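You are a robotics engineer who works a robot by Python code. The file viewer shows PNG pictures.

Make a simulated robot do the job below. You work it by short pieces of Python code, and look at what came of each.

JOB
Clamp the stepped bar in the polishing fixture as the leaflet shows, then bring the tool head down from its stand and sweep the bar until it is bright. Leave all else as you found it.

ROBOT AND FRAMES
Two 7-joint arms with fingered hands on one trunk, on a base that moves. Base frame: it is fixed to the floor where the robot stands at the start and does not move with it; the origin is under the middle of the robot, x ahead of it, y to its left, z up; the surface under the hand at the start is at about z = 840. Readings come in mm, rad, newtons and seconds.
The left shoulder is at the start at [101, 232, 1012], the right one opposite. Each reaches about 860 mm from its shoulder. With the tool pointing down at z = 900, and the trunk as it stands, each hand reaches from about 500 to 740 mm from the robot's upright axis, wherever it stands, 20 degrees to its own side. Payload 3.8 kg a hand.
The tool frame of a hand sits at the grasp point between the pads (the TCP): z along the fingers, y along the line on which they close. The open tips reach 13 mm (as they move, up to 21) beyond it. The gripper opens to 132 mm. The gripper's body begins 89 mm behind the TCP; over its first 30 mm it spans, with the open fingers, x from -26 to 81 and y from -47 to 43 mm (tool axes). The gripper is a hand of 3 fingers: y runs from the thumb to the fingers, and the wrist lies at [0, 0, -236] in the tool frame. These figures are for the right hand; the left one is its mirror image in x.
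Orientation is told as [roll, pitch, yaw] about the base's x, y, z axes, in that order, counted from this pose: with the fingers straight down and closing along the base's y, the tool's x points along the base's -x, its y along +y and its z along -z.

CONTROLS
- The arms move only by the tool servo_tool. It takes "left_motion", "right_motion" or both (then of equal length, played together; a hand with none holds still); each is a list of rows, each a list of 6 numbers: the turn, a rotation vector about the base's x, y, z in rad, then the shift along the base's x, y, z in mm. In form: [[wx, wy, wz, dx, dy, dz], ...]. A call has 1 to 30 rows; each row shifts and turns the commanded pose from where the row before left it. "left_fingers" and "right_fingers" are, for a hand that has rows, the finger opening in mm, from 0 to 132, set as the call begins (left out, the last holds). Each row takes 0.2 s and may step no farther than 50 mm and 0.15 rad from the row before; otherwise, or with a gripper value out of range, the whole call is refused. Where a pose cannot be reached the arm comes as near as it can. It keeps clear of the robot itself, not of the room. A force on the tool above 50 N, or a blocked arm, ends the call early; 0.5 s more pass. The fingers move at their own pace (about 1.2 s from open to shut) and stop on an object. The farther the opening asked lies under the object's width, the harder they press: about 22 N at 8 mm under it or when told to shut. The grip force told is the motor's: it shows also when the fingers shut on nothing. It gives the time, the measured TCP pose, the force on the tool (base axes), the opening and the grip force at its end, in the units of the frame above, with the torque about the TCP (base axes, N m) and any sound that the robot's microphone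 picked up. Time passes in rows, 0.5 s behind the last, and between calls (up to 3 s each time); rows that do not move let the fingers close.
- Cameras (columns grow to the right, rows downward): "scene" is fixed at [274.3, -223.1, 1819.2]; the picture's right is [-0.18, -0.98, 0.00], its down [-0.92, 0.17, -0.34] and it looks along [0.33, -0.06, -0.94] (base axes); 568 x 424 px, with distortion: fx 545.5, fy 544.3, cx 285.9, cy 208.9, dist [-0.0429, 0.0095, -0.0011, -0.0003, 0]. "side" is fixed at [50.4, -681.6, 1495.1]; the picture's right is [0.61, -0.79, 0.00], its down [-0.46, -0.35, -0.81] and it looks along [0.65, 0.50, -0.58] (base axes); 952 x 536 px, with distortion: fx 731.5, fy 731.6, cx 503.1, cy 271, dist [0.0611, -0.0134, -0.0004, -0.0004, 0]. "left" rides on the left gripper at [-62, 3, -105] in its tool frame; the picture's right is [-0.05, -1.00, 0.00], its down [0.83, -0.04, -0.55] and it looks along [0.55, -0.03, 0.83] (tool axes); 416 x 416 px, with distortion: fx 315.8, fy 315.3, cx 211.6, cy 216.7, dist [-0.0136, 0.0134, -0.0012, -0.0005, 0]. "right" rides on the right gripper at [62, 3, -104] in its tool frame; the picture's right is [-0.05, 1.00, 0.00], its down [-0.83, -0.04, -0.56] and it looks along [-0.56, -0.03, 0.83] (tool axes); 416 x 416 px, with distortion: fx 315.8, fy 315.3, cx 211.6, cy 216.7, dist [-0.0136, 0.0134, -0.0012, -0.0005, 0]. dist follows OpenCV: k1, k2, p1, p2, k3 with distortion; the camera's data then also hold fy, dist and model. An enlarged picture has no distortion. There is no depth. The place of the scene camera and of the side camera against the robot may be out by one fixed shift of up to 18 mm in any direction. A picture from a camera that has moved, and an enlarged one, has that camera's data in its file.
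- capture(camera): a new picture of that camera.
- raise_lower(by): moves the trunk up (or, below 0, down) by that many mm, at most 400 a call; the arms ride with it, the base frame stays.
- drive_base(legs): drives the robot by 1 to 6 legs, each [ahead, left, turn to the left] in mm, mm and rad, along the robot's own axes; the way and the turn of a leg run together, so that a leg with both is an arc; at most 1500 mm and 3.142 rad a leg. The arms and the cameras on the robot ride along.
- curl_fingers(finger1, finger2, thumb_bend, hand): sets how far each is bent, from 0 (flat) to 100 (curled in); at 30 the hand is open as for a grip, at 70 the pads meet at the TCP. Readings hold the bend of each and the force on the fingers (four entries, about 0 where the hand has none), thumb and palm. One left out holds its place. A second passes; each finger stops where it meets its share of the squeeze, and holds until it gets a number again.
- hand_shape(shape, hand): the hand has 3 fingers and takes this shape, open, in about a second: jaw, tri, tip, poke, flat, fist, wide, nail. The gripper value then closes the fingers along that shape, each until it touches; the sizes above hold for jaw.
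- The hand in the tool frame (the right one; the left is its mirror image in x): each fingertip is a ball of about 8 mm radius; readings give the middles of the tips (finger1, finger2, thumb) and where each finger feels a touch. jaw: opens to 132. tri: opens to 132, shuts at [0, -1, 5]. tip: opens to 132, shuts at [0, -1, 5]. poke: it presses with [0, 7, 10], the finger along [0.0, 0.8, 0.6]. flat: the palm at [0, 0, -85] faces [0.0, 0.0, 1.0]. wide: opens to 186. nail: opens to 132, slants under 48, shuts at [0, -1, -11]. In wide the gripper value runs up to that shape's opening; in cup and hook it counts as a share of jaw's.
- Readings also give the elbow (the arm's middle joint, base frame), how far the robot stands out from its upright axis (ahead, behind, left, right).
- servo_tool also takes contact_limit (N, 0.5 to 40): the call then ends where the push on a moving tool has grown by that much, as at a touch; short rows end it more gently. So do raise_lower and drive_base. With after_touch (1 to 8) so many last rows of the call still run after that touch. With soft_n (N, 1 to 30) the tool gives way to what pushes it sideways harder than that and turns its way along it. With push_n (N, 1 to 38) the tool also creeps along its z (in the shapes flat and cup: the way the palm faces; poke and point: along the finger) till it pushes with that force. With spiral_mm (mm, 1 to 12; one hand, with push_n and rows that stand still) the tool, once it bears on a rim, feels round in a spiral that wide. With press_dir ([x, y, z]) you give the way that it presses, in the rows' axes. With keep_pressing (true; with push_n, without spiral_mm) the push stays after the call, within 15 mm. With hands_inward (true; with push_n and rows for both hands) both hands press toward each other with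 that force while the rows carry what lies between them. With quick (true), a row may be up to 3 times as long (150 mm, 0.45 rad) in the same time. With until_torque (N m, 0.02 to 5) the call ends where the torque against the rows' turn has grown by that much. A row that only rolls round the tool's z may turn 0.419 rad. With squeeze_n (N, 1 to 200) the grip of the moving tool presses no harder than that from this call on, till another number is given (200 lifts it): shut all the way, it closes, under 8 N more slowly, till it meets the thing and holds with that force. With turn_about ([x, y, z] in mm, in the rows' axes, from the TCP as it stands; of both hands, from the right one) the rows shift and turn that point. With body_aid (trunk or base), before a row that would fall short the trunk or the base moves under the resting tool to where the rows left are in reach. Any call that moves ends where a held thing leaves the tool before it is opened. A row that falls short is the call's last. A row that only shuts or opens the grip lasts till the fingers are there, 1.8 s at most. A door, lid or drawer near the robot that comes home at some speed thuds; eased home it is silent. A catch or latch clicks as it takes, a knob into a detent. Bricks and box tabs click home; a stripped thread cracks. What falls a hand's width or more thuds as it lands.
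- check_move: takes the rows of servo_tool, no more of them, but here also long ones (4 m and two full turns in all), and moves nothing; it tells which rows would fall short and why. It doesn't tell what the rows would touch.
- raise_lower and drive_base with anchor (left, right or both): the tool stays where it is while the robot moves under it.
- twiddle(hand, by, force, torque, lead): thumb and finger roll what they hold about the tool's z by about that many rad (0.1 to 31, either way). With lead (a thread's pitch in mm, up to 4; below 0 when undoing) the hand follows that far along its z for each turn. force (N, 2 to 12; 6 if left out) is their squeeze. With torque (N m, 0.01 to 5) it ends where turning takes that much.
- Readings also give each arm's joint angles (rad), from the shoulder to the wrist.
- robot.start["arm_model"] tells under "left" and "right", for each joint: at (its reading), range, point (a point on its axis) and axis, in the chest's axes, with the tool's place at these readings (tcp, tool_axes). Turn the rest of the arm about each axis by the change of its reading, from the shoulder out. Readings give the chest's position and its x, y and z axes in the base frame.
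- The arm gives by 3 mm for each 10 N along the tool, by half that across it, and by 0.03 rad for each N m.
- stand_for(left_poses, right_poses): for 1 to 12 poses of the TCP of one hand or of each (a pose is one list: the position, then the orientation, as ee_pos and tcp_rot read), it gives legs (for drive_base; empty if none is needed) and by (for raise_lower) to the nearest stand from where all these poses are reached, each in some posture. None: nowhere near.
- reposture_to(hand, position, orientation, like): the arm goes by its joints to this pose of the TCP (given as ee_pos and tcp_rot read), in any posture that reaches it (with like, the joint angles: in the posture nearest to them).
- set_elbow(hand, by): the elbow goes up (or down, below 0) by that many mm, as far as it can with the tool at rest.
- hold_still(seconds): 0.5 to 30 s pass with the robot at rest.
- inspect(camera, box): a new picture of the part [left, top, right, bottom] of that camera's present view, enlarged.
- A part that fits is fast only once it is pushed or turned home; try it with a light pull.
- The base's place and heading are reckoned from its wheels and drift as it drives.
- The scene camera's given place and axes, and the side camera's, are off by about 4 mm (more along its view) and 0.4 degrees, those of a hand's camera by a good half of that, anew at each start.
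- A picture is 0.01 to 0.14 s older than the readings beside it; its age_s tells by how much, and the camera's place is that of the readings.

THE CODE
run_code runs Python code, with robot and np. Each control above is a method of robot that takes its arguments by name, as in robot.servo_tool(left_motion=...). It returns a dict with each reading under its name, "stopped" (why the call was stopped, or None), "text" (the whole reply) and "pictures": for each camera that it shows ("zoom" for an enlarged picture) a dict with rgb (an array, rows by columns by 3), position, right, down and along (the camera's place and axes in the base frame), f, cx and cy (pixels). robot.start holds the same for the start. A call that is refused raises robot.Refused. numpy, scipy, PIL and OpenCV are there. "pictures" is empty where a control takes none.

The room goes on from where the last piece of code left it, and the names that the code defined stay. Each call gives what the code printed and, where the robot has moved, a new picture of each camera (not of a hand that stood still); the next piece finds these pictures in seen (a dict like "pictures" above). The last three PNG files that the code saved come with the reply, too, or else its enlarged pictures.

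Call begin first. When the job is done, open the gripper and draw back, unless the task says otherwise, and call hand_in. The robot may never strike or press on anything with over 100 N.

Request:
begin()

```text
The code runs in /workdir/runs/start0.
time: 0.0
left_ee_pos: [435.8, -56.7, 1082.4]
left_tcp_rot: [0.001, -0.001, 0.002]
left_ft_force: [0.2, -0.2, -0.2]
left_wrist_torque: [0.02, -0.04, 0.02]
left_finger_gap: 131.7
left_grasp_force: 0.0
left_shape: jaw
left_bend: [30.0, 30.0, 30.0]
left_finger forces: [0.1, 0.0, 0.0, 0.0, 0.0, 0.0]
left_fingertips: [[-12.3, 73.6, 5.5], [12.6, 74.0, 4.7], [-0.1, -75.7, 3.4]]
left_joint angles: [2.644, 0.56, -1.094, 1.248, -1.136, 2.011, -0.127]
left_elbow: [373.2, 201.7, 1183.0]
right_ee_pos: [296.1, -324.3, 1146.4]
right_tcp_rot: [0.001, 0.0, 0.0]
right_ft_force: [0.4, -0.4, 0.6]
right_wrist_torque: [-0.01, 0.02, 0.04]
right_finger_gap: 131.7
right_grasp_force: 0.2
right_shape: jaw
right_bend: [30.0, 30.0, 30.0]
right_finger forces: [0.1, 0.0, 0.1, 0.0, 0.1, 0.0]
right_fingertips: [[12.6, 74.1, 5.0], [-12.1, 73.7, 4.8], [-0.1, -75.3, 4.2]]
right_joint angles: [1.044, 2.546, 0.166, 1.693, -0.513, 1.991, 2.082]
right_elbow: [61.4, -441.5, 1239.3]
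trunk travel left (down, up): [-296.0, 186.0]
robot x, y, heading: [-0.4, -1.1, 0.0]
stands out: [523.0, 290.0, 293.0, 518.0]
chest position: [56.3, -0.0, 998.3]
chest axes: [[0.8408, 0.0, -0.5414], [0.0, 1.0, 0.0], [0.5414, 0.0, 0.8408]]
at 0 s; pictures: scene, right, left, side
```

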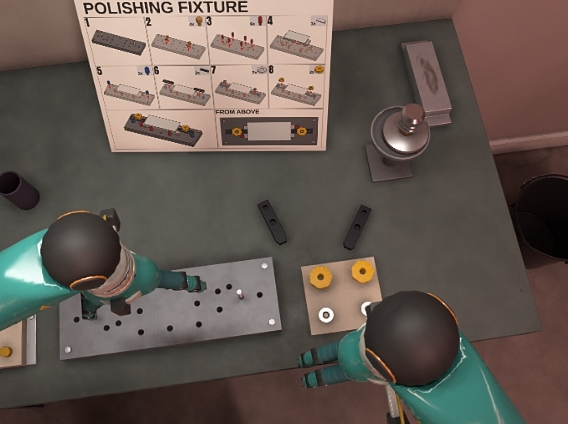

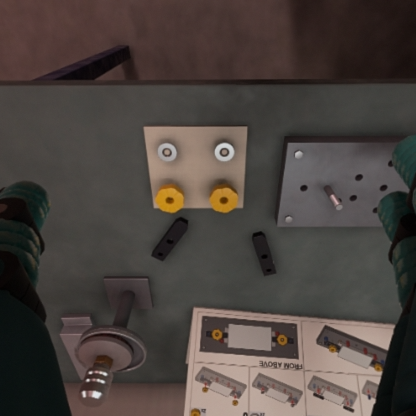

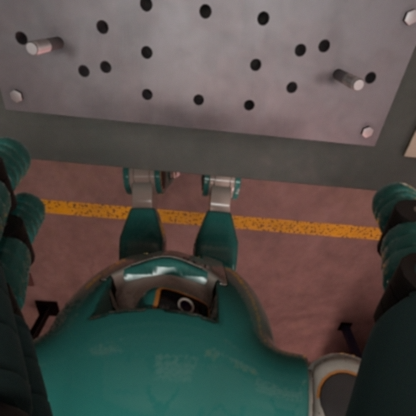

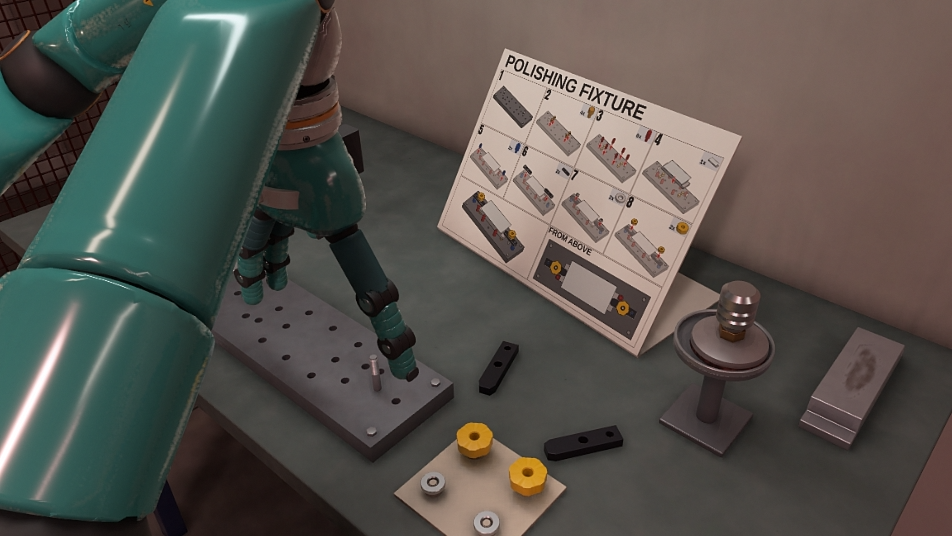

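```python
from PIL import Image
def save(p,name):
    Image.fromarray(np.asarray(p['rgb']).astype(np.uint8)).save(name)
r=robot.inspect(camera='scene',box=[70,0,340,160])
print(r['text'])
p=r['pictures']['zoom']; print(p['rgb'].shape); save(p,'a.png')
r=robot.inspect(camera='side',box=[430,40,750,360])
p=r['pictures']['zoom']; print(p['rgb'].shape); save(p,'b.png')
print(robot.start.keys())
print(robot.start['arm_model'])
```

```text
2.08 times; it has an f, cx and cy of its own
(421, 568, 3)
(537, 952, 3)
dict_keys(['stopped', 'text', 'time', 'left_ee_pos', 'left_tcp_rot', 'left_ft_force', 'left_wrist_torque', 'left_finger_gap', 'left_grasp_force', 'left_shape', 'left_bend', 'left_finger forces', 'left_fingertips', 'left_joint angles', 'left_elbow', 'right_ee_pos', 'right_tcp_rot', 'right_ft_force', 'right_wrist_torque', 'right_finger_gap', 'right_grasp_force', 'right_shape', 'right_bend', 'right_finger forces', 'right_fingertips', 'right_joint angles', 'right_elbow', 'trunk travel left (down, up)', 'robot x, y, heading', 'stands out', 'chest position', 'chest axes', 'pictures', 'arm_model'])
{'left': {'at': [2.64487, 0.56077, -1.09467, 1.24826, -1.13551, 2.00992, -0.12776], 'range': [[-1.15192, 2.96706], [-0.40143, 2.56563], [-2.56563, 2.56563], [0.03491, 2.51327], [-2.86234, 2.86234], [-2.00713, 2.00713], [-3.00197, 3.00197]], 'point': [[20.0, 173.9, 0.0], [29.7, 231.6, 36.6], [74.3, 231.1, 122.5], [169.5, 202.1, 327.2], [172.5, 125.4, 390.8], [145.7, -56.2, 476.0], [175.5, -56.2, 429.8]], 'axis': [[0.0, -0.9553, -0.2955], [-0.8792, -0.1408, 0.4552], [-0.4604, 0.0047, -0.8877], [0.8377, -0.3286, -0.4362], [0.1327, 0.8972, -0.4212], [0.8336, 0.1289, 0.5371], [-0.5417, 0.0008, 0.8406]], 'slides': [False, False, False, False, False, False, False], 'tcp': [273.7, -56.4,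 277.4], 'tool_axes': [[-0.8406, -0.0015, -0.5417], [-0.0008, 1.0, -0.0015], [0.5417, -0.0008, -0.8406]]}, 'right': {'at': [1.04388, 2.54713, 0.16563, 1.69349, -0.5133, 1.99107, 2.082], 'range': [[-1.15192, 2.96706], [-0.40143, 2.56563], [-2.56563, 2.56563], [0.03491, 2.51327], [-2.86234, 2.86234], [-2.00713, 2.00713], [-3.00197, 3.00197]], 'point': [[20.0, -173.9, 0.0], [37.6, -239.9, 9.7], [-14.7, -303.0, 61.1], [-125.4, -439.2, 205.9], [-97.2, -414.5, 298.3], [-6.5, -324.1, 455.1], [23.3, -324.1, 408.8]], 'axis': [[0.0, -0.9553, 0.2955], [-0.5028, -0.2554, -0.8258], [-0.541, -0.6521, 0.5311], [-0.7478, 0.6619, 0.0509], [0.4481, 0.4467, 0.7744], [-0.4108, 0.8722, -0.2654], [0.5421, -0.0003, -0.8403]], 'slides': [False, False, False, False, False, False, False], 'tcp': [121.6, -324.2, 256.4], 'tool_axes': [[-0.8403, 0.0002, -0.5421], [0.0004, 1.0, -0.0002], [0.5421, -0.0003, -0.8403]]}}
at 0 s; pictures: a.png, b.png
```

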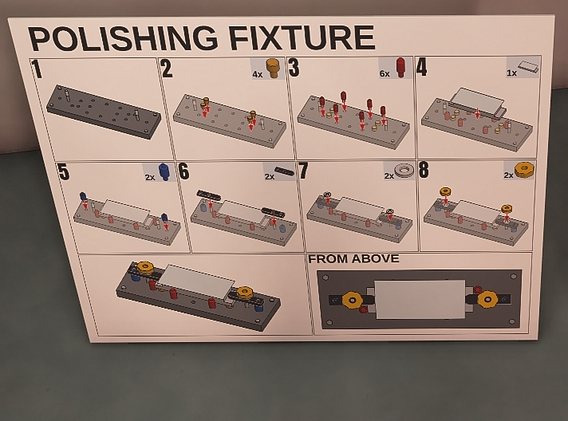

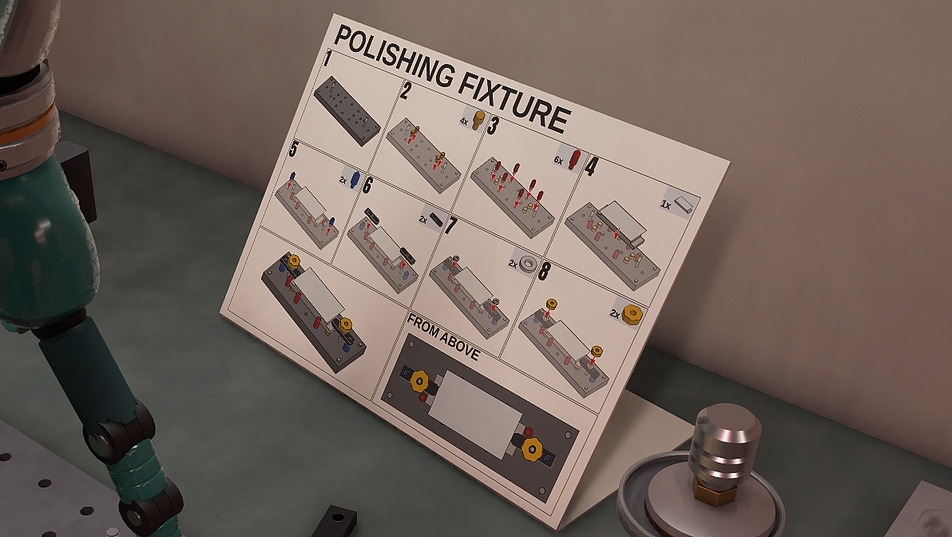

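```python
def zoom(cam,box,name=None,up=1):
    r=robot.inspect(camera=cam,box=[float(b) for b in box])
    p=r['pictures']['zoom']
    if name:
        im=Image.fromarray(np.asarray(p['rgb']).astype(np.uint8))
        if up!=1: im=im.resize((int(im.width*up),int(im.height*up)),Image.LANCZOS)
        im.save(name)
    return p
zoom('scene',[82,10,176,80],'a.png',2)
zoom('scene',[140,10,234,80],'b.png',2)
zoom('scene',[200,8,294,78],'c.png',2)
```

```text
at 0 s; pictures: a.png, b.png, c.png
```

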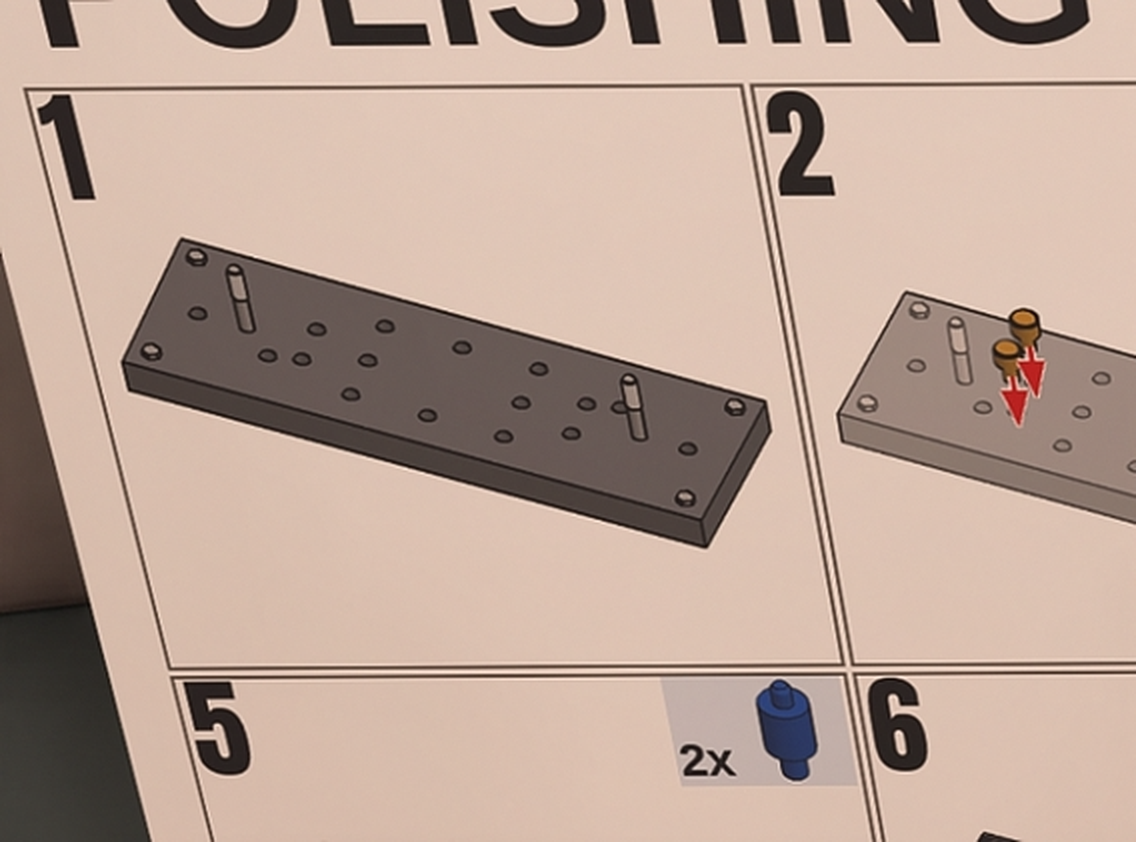

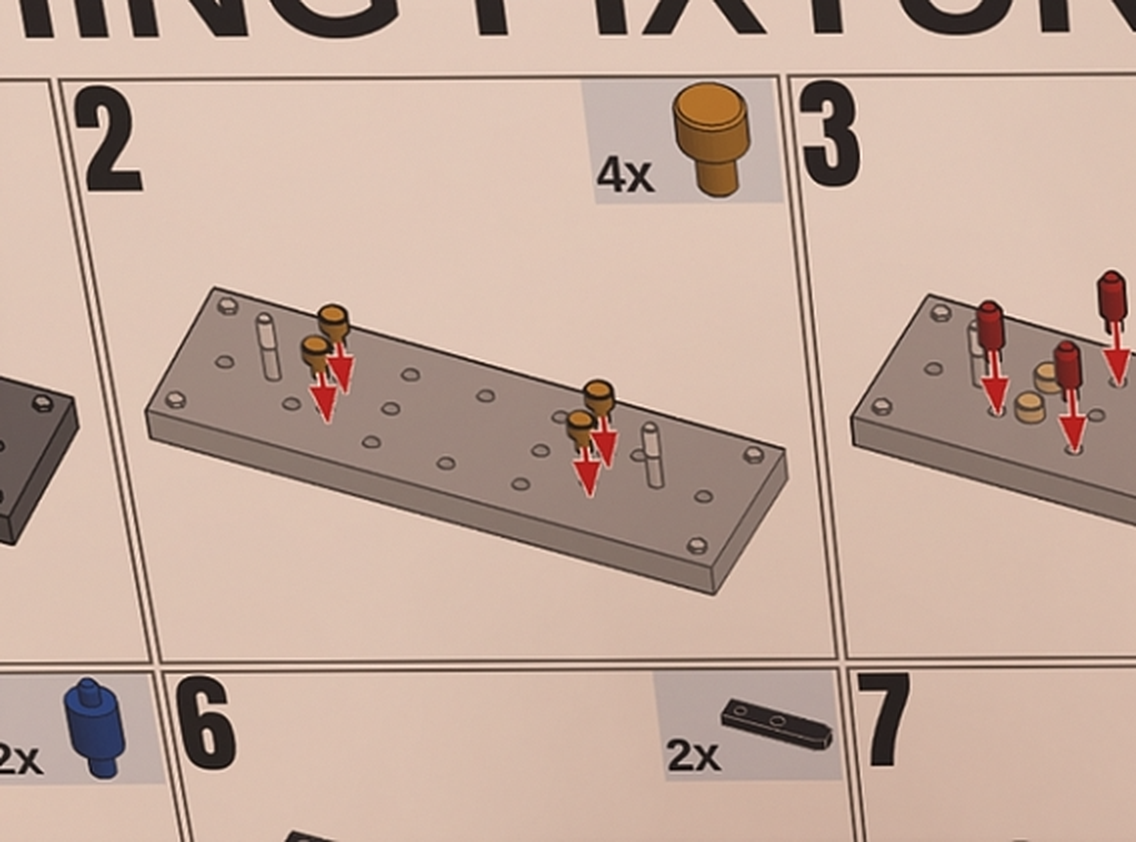

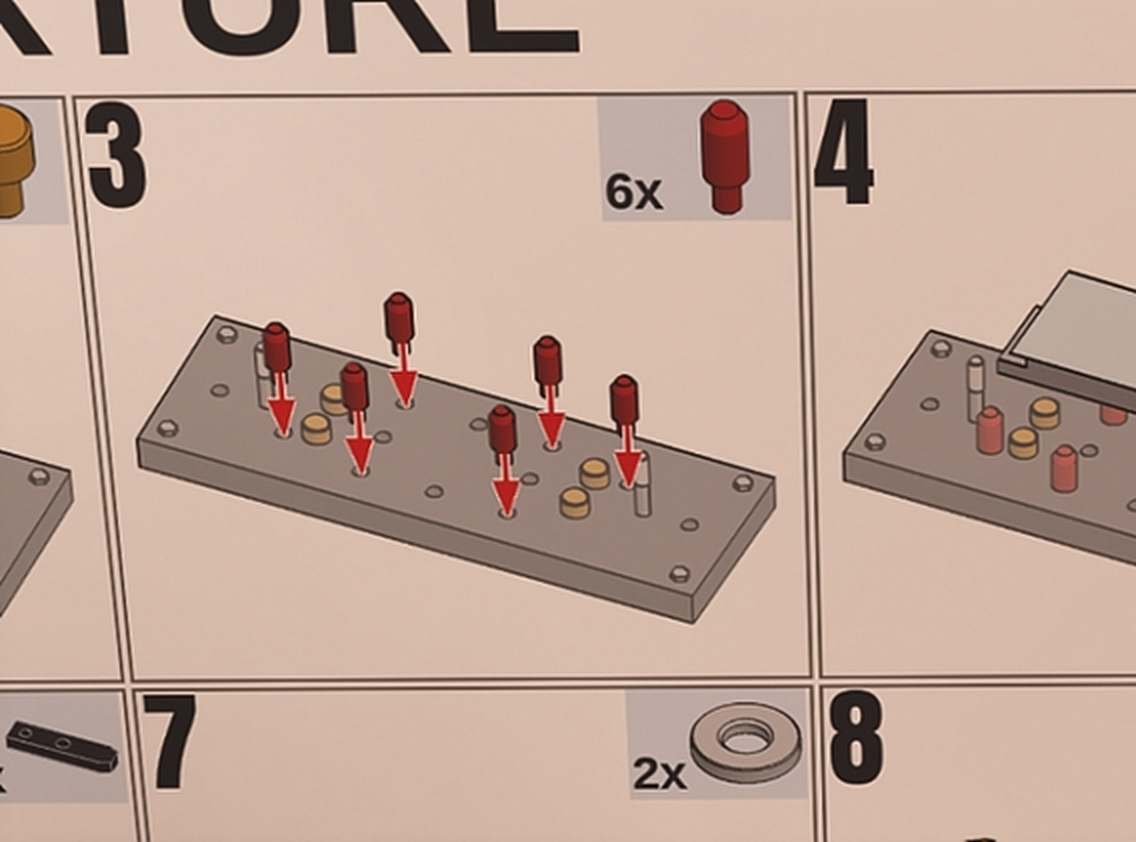

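```python
zoom('scene',[250,8,344,78],'a.png',2)
zoom('scene',[88,58,182,128],'b.png',2)
zoom('scene',[145,55,239,125],'c.png',2)
```

```text
at 0 s; pictures: a.png, b.png, c.png
```

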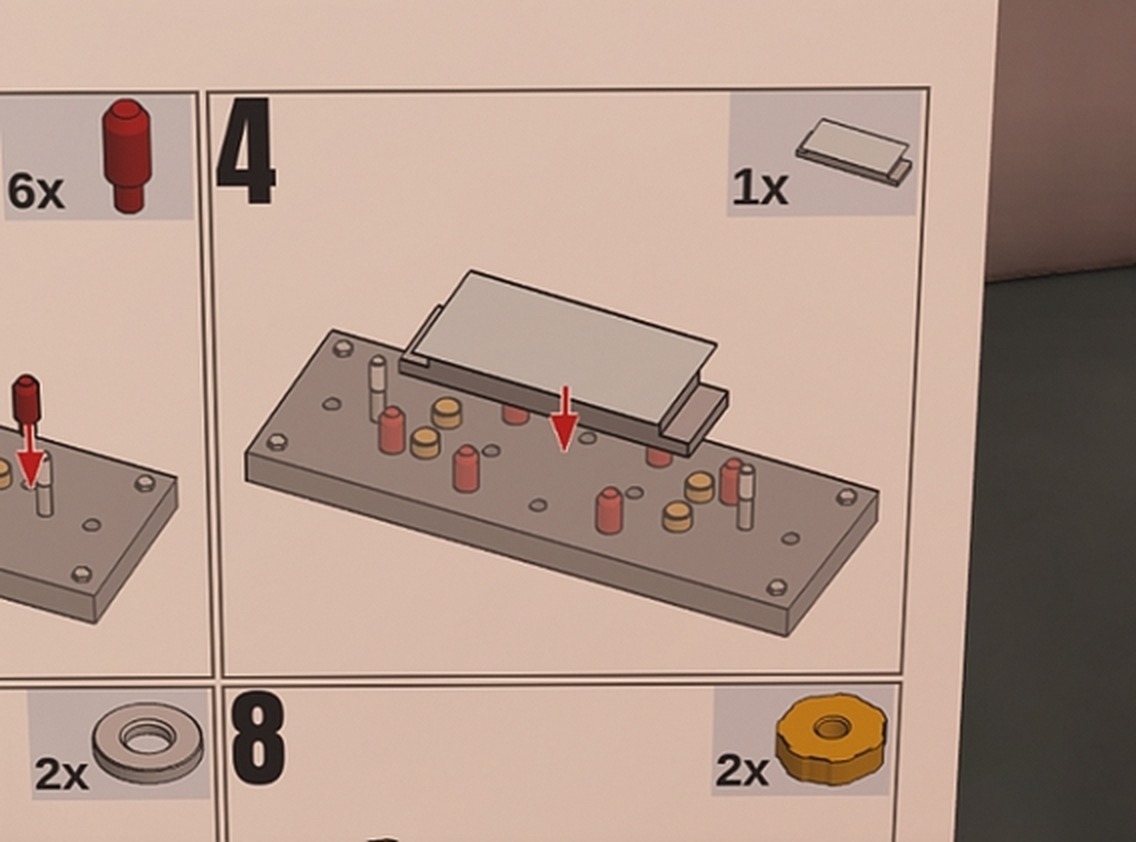

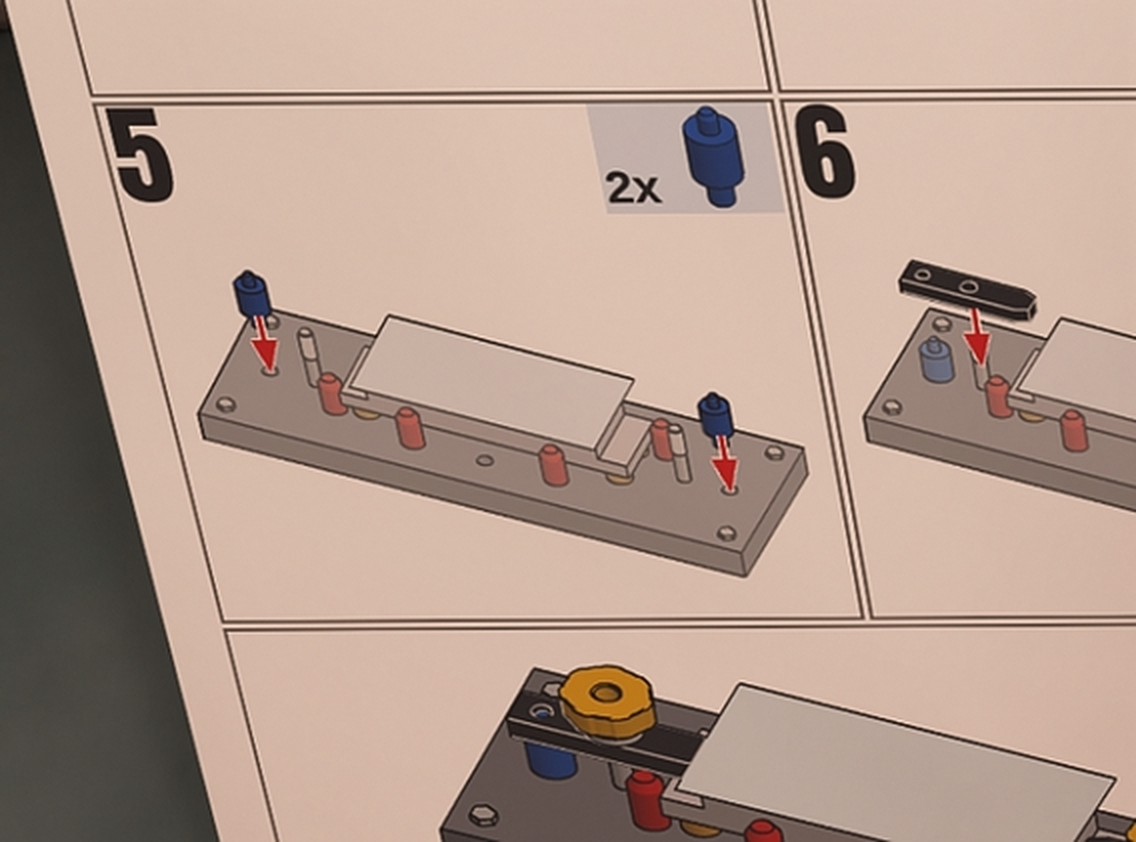

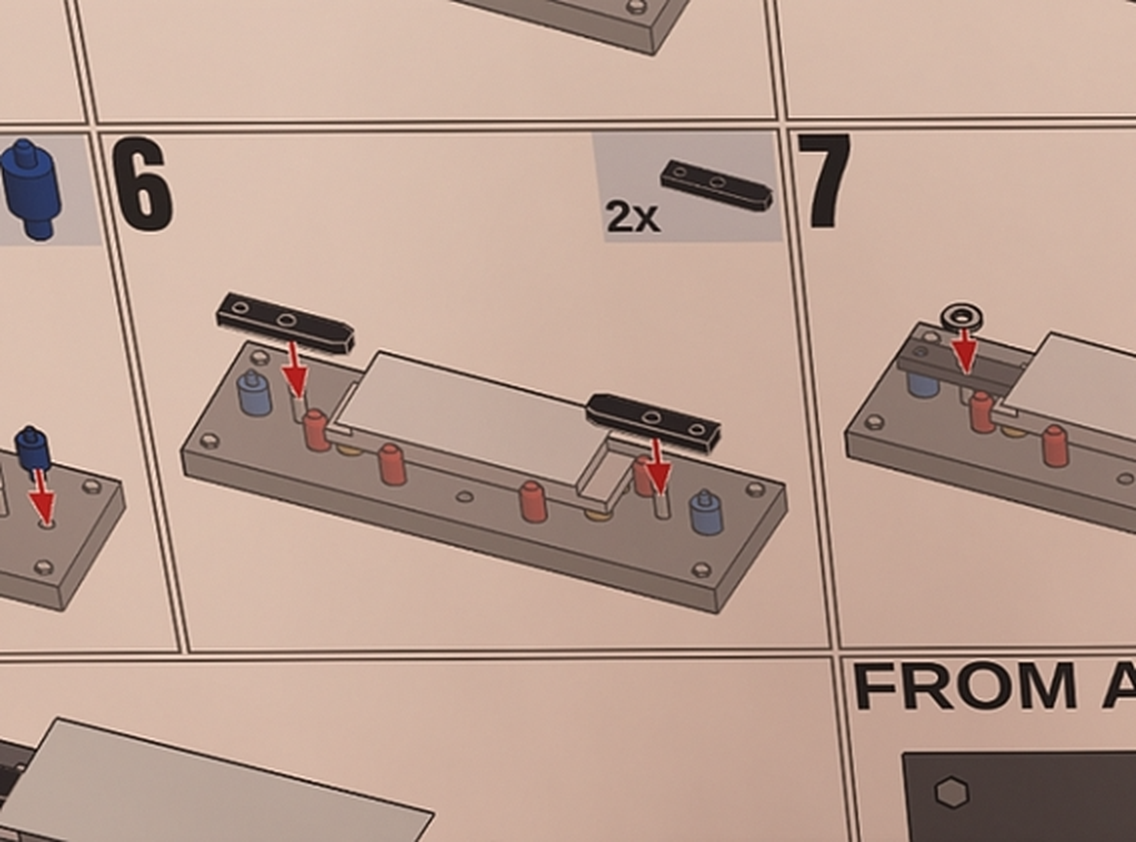

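```python
zoom('scene',[210,55,330,125],'a.png',2)
zoom('scene',[115,95,209,165],'b.png',2)
zoom('scene',[220,95,324,165],'c.png',2)
```

```text
at 0 s; pictures: a.png, b.png, c.png
```

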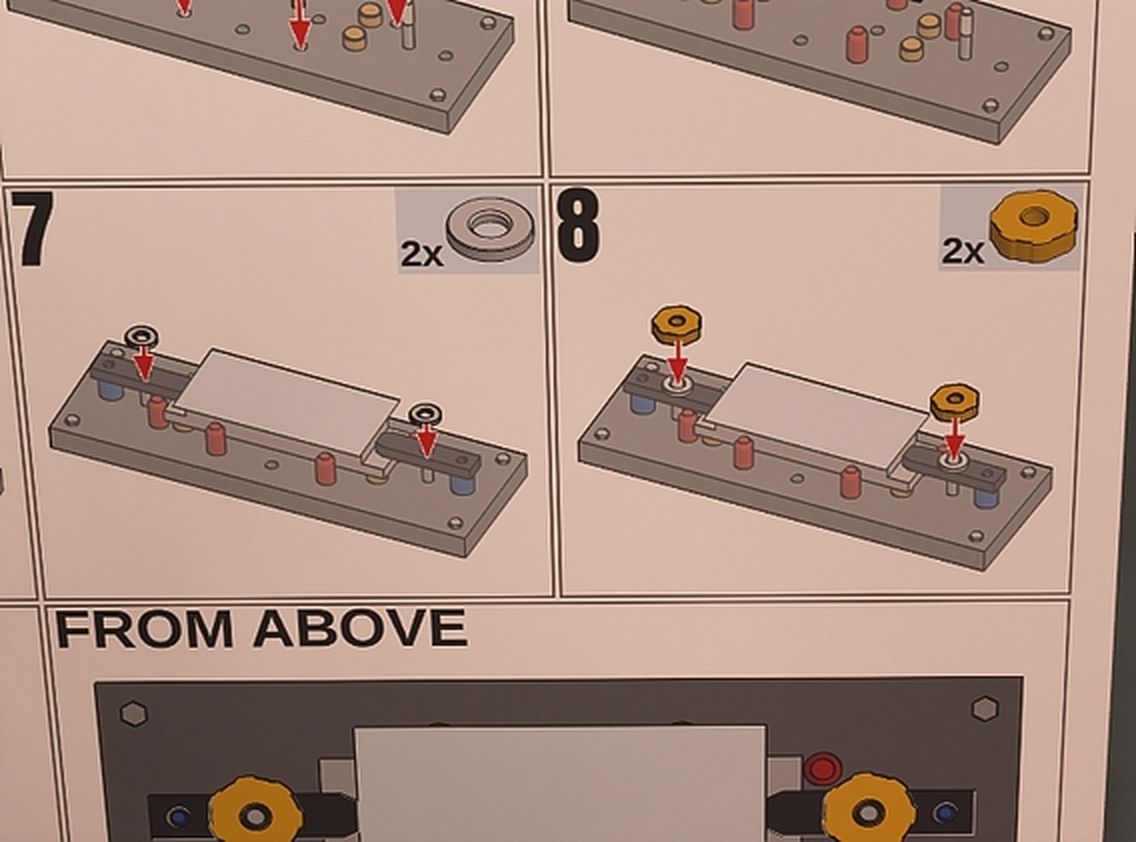

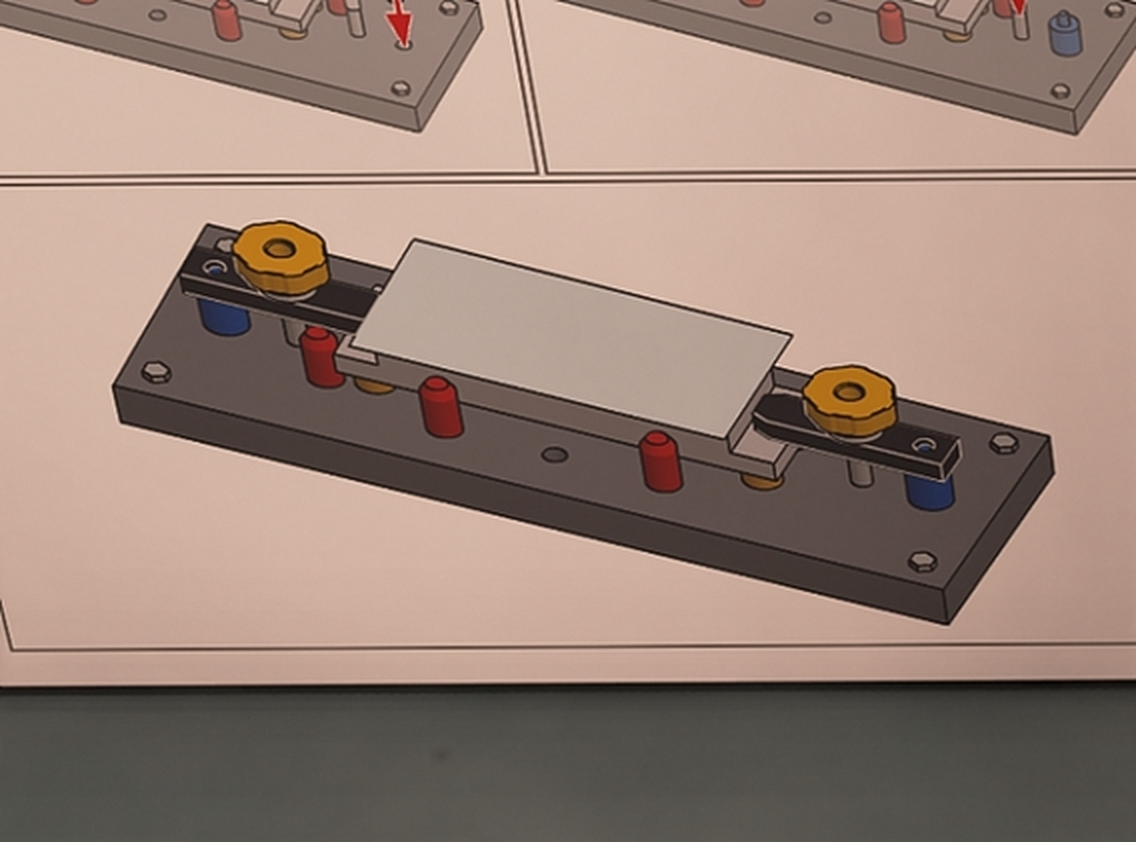

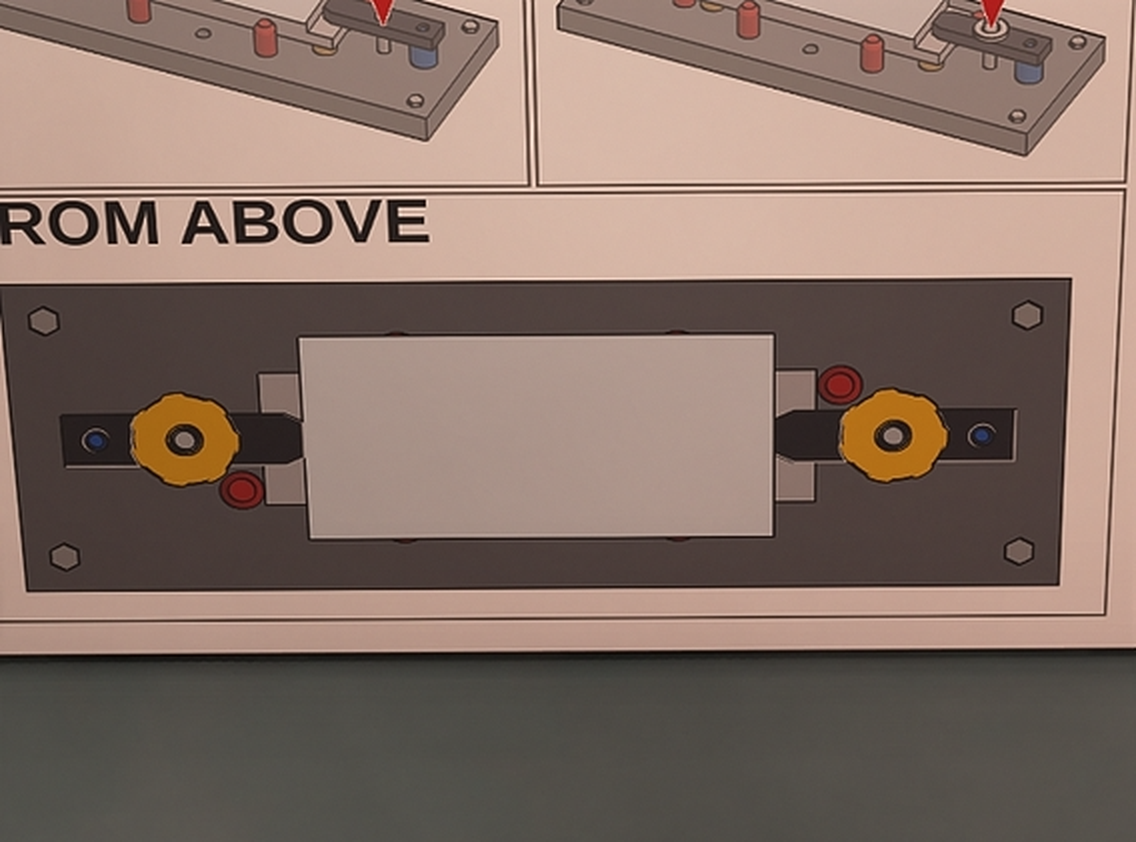

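```python
zoom('side',[640,270,920,470],'a.png',1.3)
zoom('side',[370,330,650,536],'b.png',1.3)
zoom('scene',[340,30,480,190],'c.png',2)
```

```text
at 0 s; pictures: a.png, b.png, c.png
```

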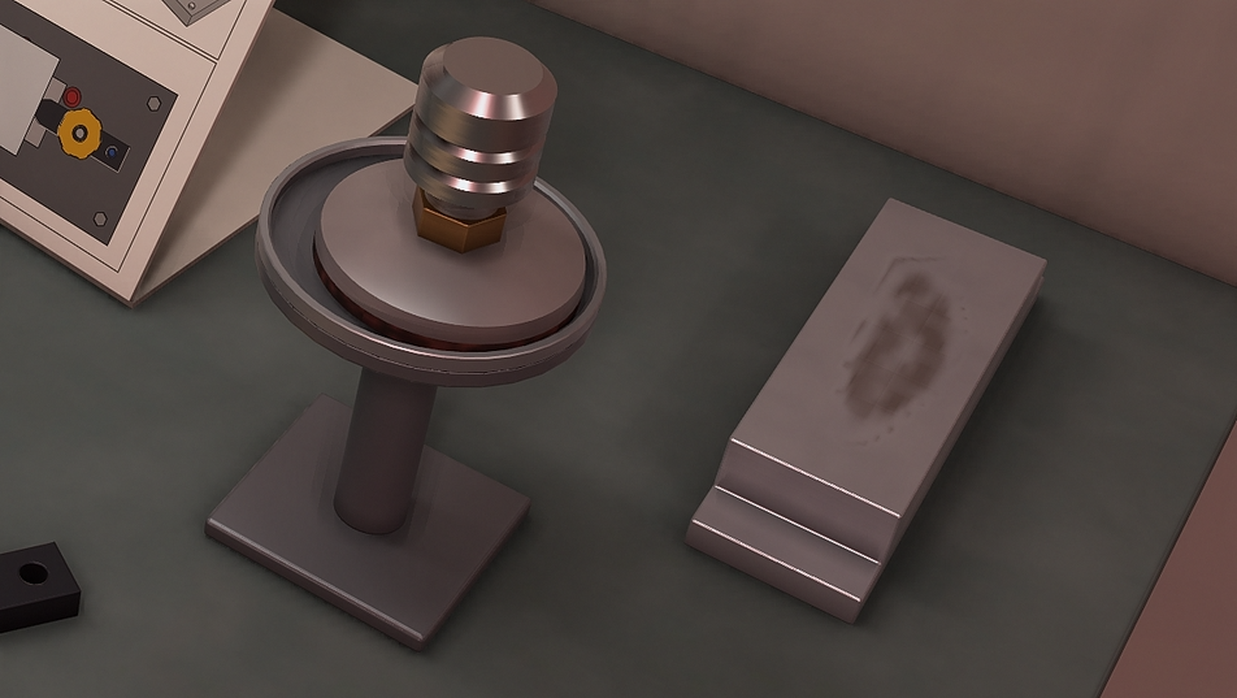

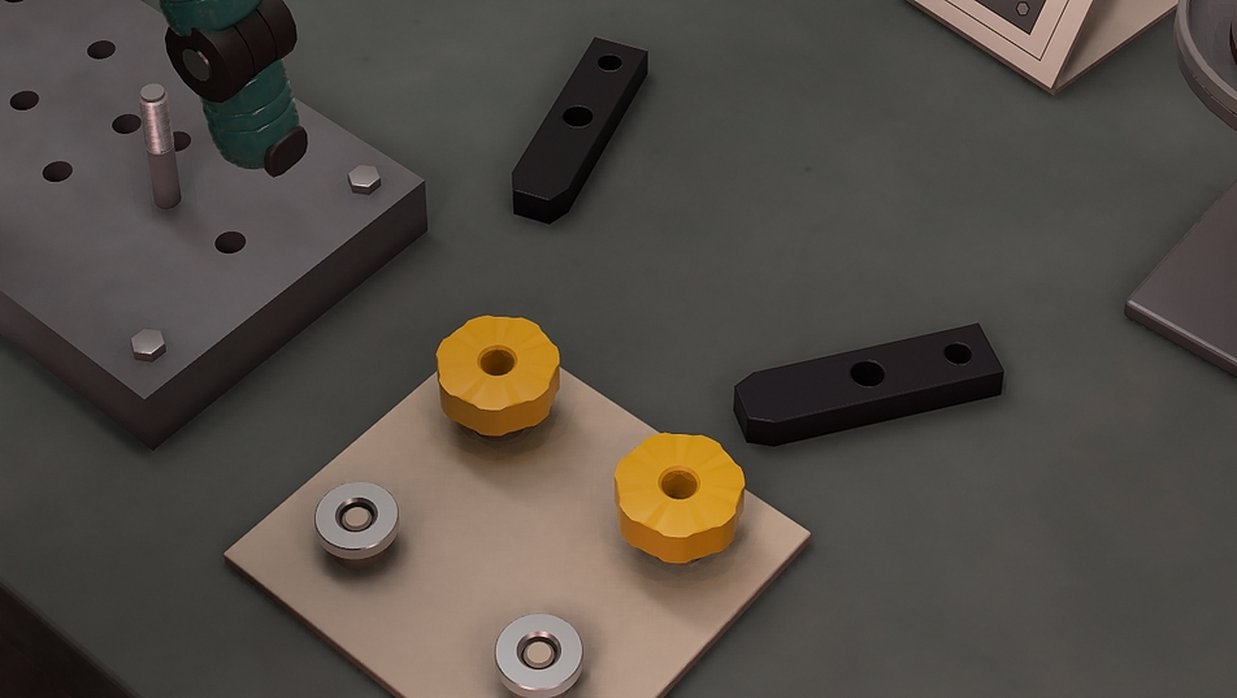

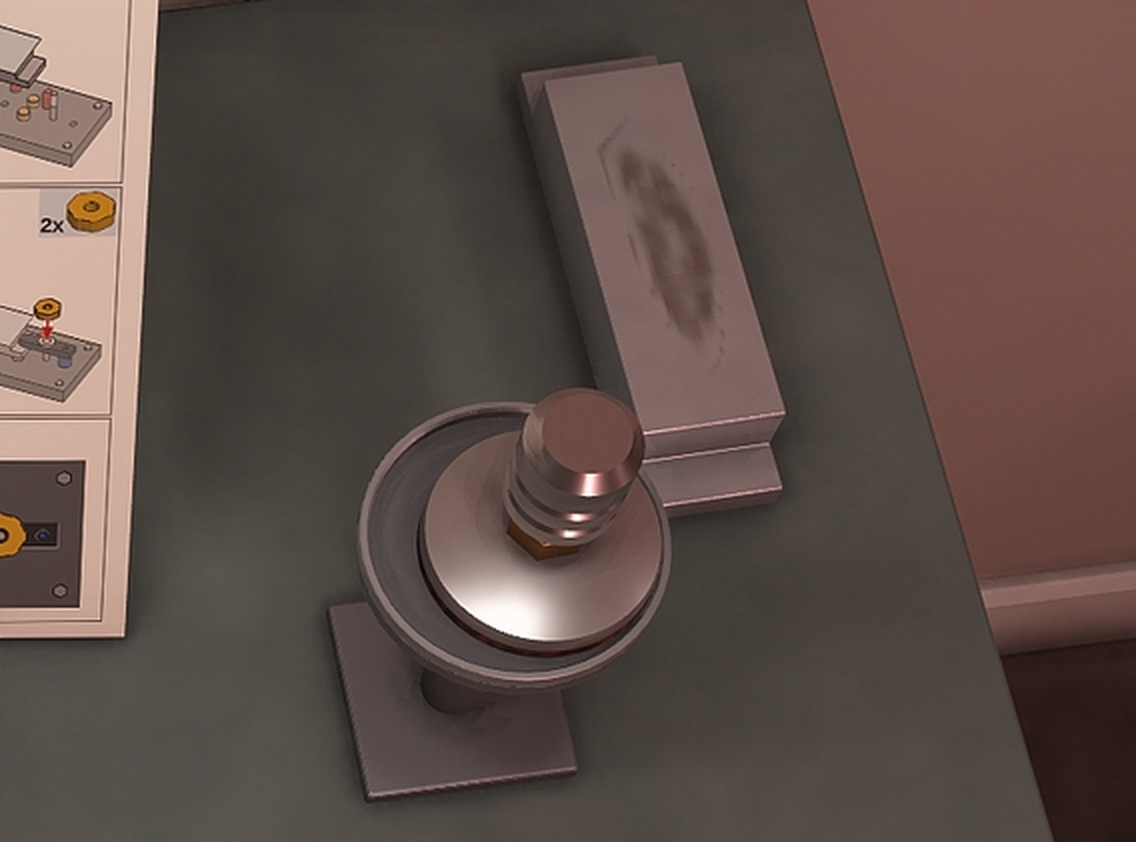

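```python
import cv2
from scipy.spatial.transform import Rotation as Rot
np.set_printoptions(precision=2,suppress=True,linewidth=160)
R0=np.diag([-1.,1,-1])
def Rof(rpy): return Rot.from_euler('xyz',rpy).as_matrix()@R0
def rpyof(R): return Rot.from_matrix(R@R0.T).as_euler('xyz')
S=dict(robot.start)
def upd(r):
    for k,v in r.items():
        if k not in('pictures',): S[k]=v
    return r
def pos(h): return np.array(S[h+'_ee_pos'],float)
def rot(h): return np.array(S[h+'_tcp_rot'],float)
def ray(p,u,v):
    f=p['f']; fy=p.get('fy',f)
    if p.get('dist') is not None:
        K=np.array([[f,0,p['cx']],[0,fy,p['cy']],[0,0,1.]])
        x,y=cv2.undistortPoints(np.array([[[u,v]]],float),K,np.array(p['dist'],float))[0,0]
    else: x,y=(u-p['cx'])/f,(v-p['cy'])/fy
    d=np.array(p['along'])+x*np.array(p['right'])+y*np.array(p['down'])
    return np.array(p['position'],float),d/np.linalg.norm(d)
def onz(p,u,v,z):
    o,d=ray(p,u,v); return o+d*(z-o[2])/d[2]
def proj(p,X):
    X=np.atleast_2d(X)-np.array(p['position'],float)
    M=np.array([p['right'],p['down'],p['along']],float)
    c=np.linalg.solve(M.T,X.T).T
    f=p['f']; fy=p.get('fy',f)
    K=np.array([[f,0,p['cx']],[0,fy,p['cy']],[0,0,1.]])
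    d=np.array(p['dist'],float) if p.get('dist') is not None else np.zeros(5)
    return cv2.projectPoints(c,np.zeros(3),np.zeros(3),K,d)[0].reshape(-1,2).squeeze()
def tri(obs):
    A=np.zeros((3,3));b=np.zeros(3);rs=[]
    for p,u,v in obs:
        o,d=ray(p,u,v);M=np.eye(3)-np.outer(d,d);A+=M;b+=M@o;rs.append((o,M))
    X=np.linalg.solve(A,b)
    return X,np.array([np.linalg.norm(M@(X-o)) for o,M in rs])
P0=robot.start['pictures']
for k,p in P0.items(): print(k,{a:b for a,b in p.items() if a!='rgb'})
sc,sd,rc,lc=P0['scene'],P0['side'],P0['right'],P0['left']
print('nutL',tri([(sc,320,275),(sd,474,434),(rc,224,200)]))
print('nutR',tri([(sc,363,269),(sd,528,471),(rc,170,200)]))
print('bolt',tri([(sc,271,321),(sd,371,431),(rc,298,155),(lc,366,132)]))
print('bolt',tri([(sc,264,266),(sd,435,382),(rc,289,219),(lc,410,17)]))
print('bolt',tri([(sc,68,349),(lc,17,95)]))
print('tool',tri([(sc,413,111),(sd,741,288),(rc,92,396)]))
for n,uv in dict(bar1=(402,42),bar2=(452,122),tray=(35,365),cup=(20,200),edge1=(0,407),edge2=(540,330),l1=(111,152),l2=(326,150)).items(): print(n,onz(sc,*uv,840))
```

```text
scene {'position': array([ 274.3, -223.1, 1819.2]), 'right': array([-0.18, -0.98,  0.  ]), 'down': array([-0.92,  0.17, -0.34]), 'along': array([ 0.33, -0.06, -0.94]), 'f': 545.5, 'cx': 285.9, 'cy': 208.9, 'fy': 544.3, 'dist': array([-0.04,  0.01, -0.  , -0.  ,  0.  ]), 'model': 'radial', 'age_s': 0.117}
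right {'position': array([ 234.7, -321.4, 1251.8]), 'right': array([0.05, 1.  , 0.  ]), 'down': array([ 0.83, -0.04,  0.56]), 'along': array([ 0.55, -0.03, -0.83]), 'f': 315.8, 'cx': 211.6, 'cy': 216.7, 'fy': 315.3, 'dist': array([-0.01,  0.01, -0.  , -0.  ,  0.  ]), 'model': 'radial', 'age_s': 0.034}
left {'position': array([ 498.5,  -53.4, 1188.1]), 'right': array([ 0.05, -1.  ,  0.  ]), 'down': array([-0.83, -0.04,  0.55]), 'along': array([-0.55, -0.03, -0.83]), 'f': 315.8, 'cx': 211.6, 'cy': 216.7, 'fy': 315.3, 'dist': array([-0.01,  0.01, -0.  , -0.  ,  0.  ]), 'model': 'radial', 'age_s': 0.023}
side {'position': array([  50.4, -681.6, 1495.1]), 'right': array([ 0.61, -0.79,  0.  ]), 'down': array([-0.46, -0.35, -0.81]), 'along': array([ 0.65,  0.5 , -0.58]), 'f': 731.5, 'cx': 503.1, 'cy': 271.0, 'fy': 731.6, 'dist': array([ 0.06, -0.01, -0.  , -0.  ,  0.  ]), 'model': 'radial', 'age_s': 0.115}
nutL (array([ 471.46, -318.11,  872.01]), array([7.42, 4.51, 9.47]))
nutR (array([ 468.31, -394.98,  870.17]), array([7.88, 4.54, 9.42]))
bolt (array([ 405.63, -219.88,  872.34]), array([8.67, 3.2 , 6.44, 5.72]))
bolt (array([ 505.42, -224.56,  871.51]), array([7.43, 4.72, 6.5 , 5.57]))
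bolt (array([425.03, 115.27, 897.16]), array([0.93, 0.93]))
tool (array([ 680.72, -509.68, 1033.99]), array([3.44, 7.52, 8.82]))
bar1 [ 953.67 -606.23  840.  ]
bar2 [ 745.26 -655.99  840.  ]
tray [417.5  196.33 840.  ]
cup [735.77 214.46 840.  ]
edge1 [357.45 259.16 840.  ]
edge2 [ 311.8  -692.08  840.  ]
l1 [805.76  31.48 840.  ]
l2 [ 730.51 -390.13  840.  ]
at 0 s; pictures: none, as the robot has not moved
```

```python
def brief(r,h):
    t=r.get('text','')
    s=f"[{h}] t={r.get('time')} pos={np.round(r[h+'_ee_pos'],1)} rot={np.round(np.array(r[h+'_tcp_rot'])*57.2958,1)} F={r[h+'_ft_force']} T={r[h+'_wrist_torque']} gap={r[h+'_finger_gap']} gf={r[h+'_grasp_force']}"
    if r.get('stopped'): s+=f" STOPPED: {r['stopped']}"
    known=set(k for k in robot.start.keys())
    extra=[l for l in t.split('\n') if l.split(':')[0] not in known and l.strip()]
    if extra: s+=' | '+' / '.join(extra)
    print(s)
def rows_to(h,p=None,rpy=None,step=30,rstep=0.12,R=None,nmin=1):
    p0=pos(h); Ra=Rof(rot(h))
    dp=np.zeros(3) if p is None else np.array(p,float)-p0
    if R is None and rpy is not None: R=Rof(rpy)
    w=np.zeros(3) if R is None else Rot.from_matrix(R@Ra.T).as_rotvec()
    n=int(max(nmin,np.ceil(np.linalg.norm(dp)/step),np.ceil(np.linalg.norm(w)/rstep)))
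    return [list(map(float,np.r_[w/n,dp/n])) for _ in range(n)]
def servo(h,rows,fingers=None,quiet=False,**kw):
    a={h+'_motion':rows}
    if fingers is not None: a[h+'_fingers']=fingers
    r=upd(robot.servo_tool(**a,**kw))
    if not quiet or r.get('stopped'): brief(r,h)
    return r
def move(h,p=None,rpy=None,step=30,rstep=0.12,fingers=None,R=None,quiet=False,**kw):
    rows=rows_to(h,p,rpy,step,rstep,R)
    while rows:
        r=servo(h,rows[:30],fingers,quiet=quiet,**kw); rows=rows[30:]
        if r.get('stopped'): break
    return r
def chk(h,p=None,rpy=None,R=None,step=40):
    r=robot.check_move(**{h+'_motion':rows_to(h,p,rpy,step,0.14,R)})
    print(r['text']); return r
chk('left',[480,260,1130],[0,0,0])
```

```text
left hand would fall short: row 9 (row 9: joint 1, 6 at its end (1 is at the shoulder); short by 19.0 mm and 0.0 rad; the last pose is in reach with the trunk moved by 50.0 mm; with body_aid the robot looks for a place from which the rows are in reach)
left fingertips at the last pose, as now bent (base frame): [[492.0, 334.0, 1125.0], [468.0, 334.0, 1125.0], [480.0, 185.0, 1127.0]]
at 0 s; pictures: scene, side
```

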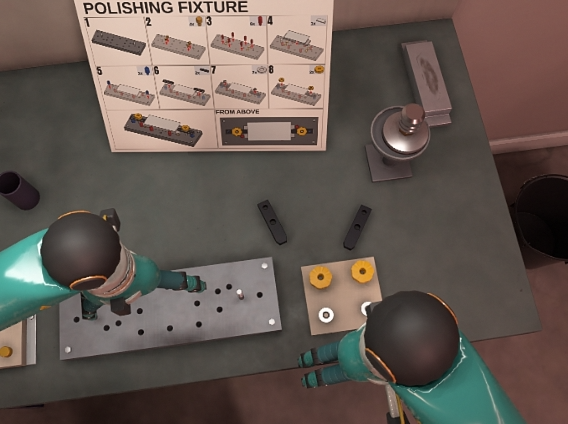

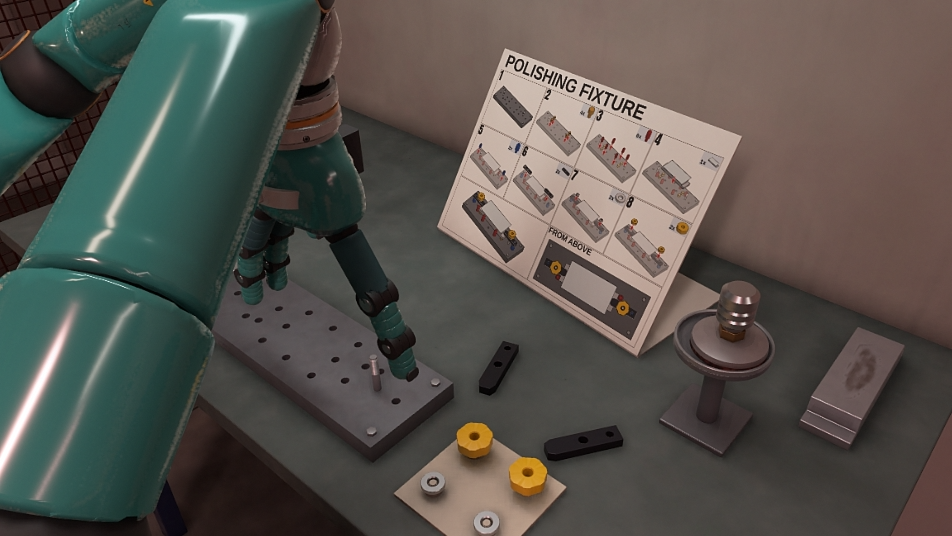

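```python
r=upd(robot.raise_lower(by=120)); print(r['text'])
chk('left',[500,280,1130],[0,0,0])
```

```text
time: 2.6
left_ee_pos: [435.4, -57.2, 1202.3]
left_tcp_rot: [0.001, -0.001, 0.0]
left_ft_force: [0.3, 0.7, -1.2]
left_wrist_torque: [-0.01, -0.01, 0.02]
left_finger_gap: 131.7
left_grasp_force: 0.2
left_shape: jaw
left_bend: [30.0, 30.0, 30.0]
left_finger forces: [0.0, 0.0, 0.0, 0.0, 0.1, 0.0]
left_fingertips: [[-12.3, 73.6, 5.5], [12.6, 74.0, 4.7], [-0.1, -75.7, 3.4]]
left_joint angles: [2.44, 0.499, -1.079, 1.134, -1.185, 2.011, -0.237]
left_elbow: [348.8, 191.0, 1301.9]
right_ee_pos: [297.6, -324.4, 1265.6]
right_tcp_rot: [0.001, 0.001, 0.001]
right_ft_force: [0.1, 0.4, 0.1]
right_wrist_torque: [0.01, 0.0, -0.02]
right_finger_gap: 131.7
right_grasp_force: 0.1
right_shape: jaw
right_bend: [30.0, 30.0, 30.0]
right_finger forces: [0.1, 0.0, 0.0, 0.1, 0.1, 0.0]
right_fingertips: [[12.6, 74.1, 5.0], [-12.1, 73.7, 4.8], [-0.1, -75.3, 4.2]]
right_joint angles: [0.702, 2.56, 0.206, 1.641, -0.511, 1.918, 1.993]
right_elbow: [47.1, -422.6, 1376.6]
trunk travel left (down, up): [-416.0, 66.0]
robot x, y, heading: [-0.4, -1.1, 0.0]
stands out: [523.0, 280.0, 298.0, 500.0]
chest position: [28.3, 1.0, 1118.1]
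chest axes: [[0.93, 0.0, -0.3676], [0.0, 1.0, 0.0], [0.3676, 0.0, 0.93]]
every row is in reach
left fingertips at the last pose, as now bent (base frame): [[513.0, 355.0, 1126.0], [489.0, 355.0, 1126.0], [501.0, 206.0, 1127.0]]
at 3 s; pictures: scene, right, left, side
```

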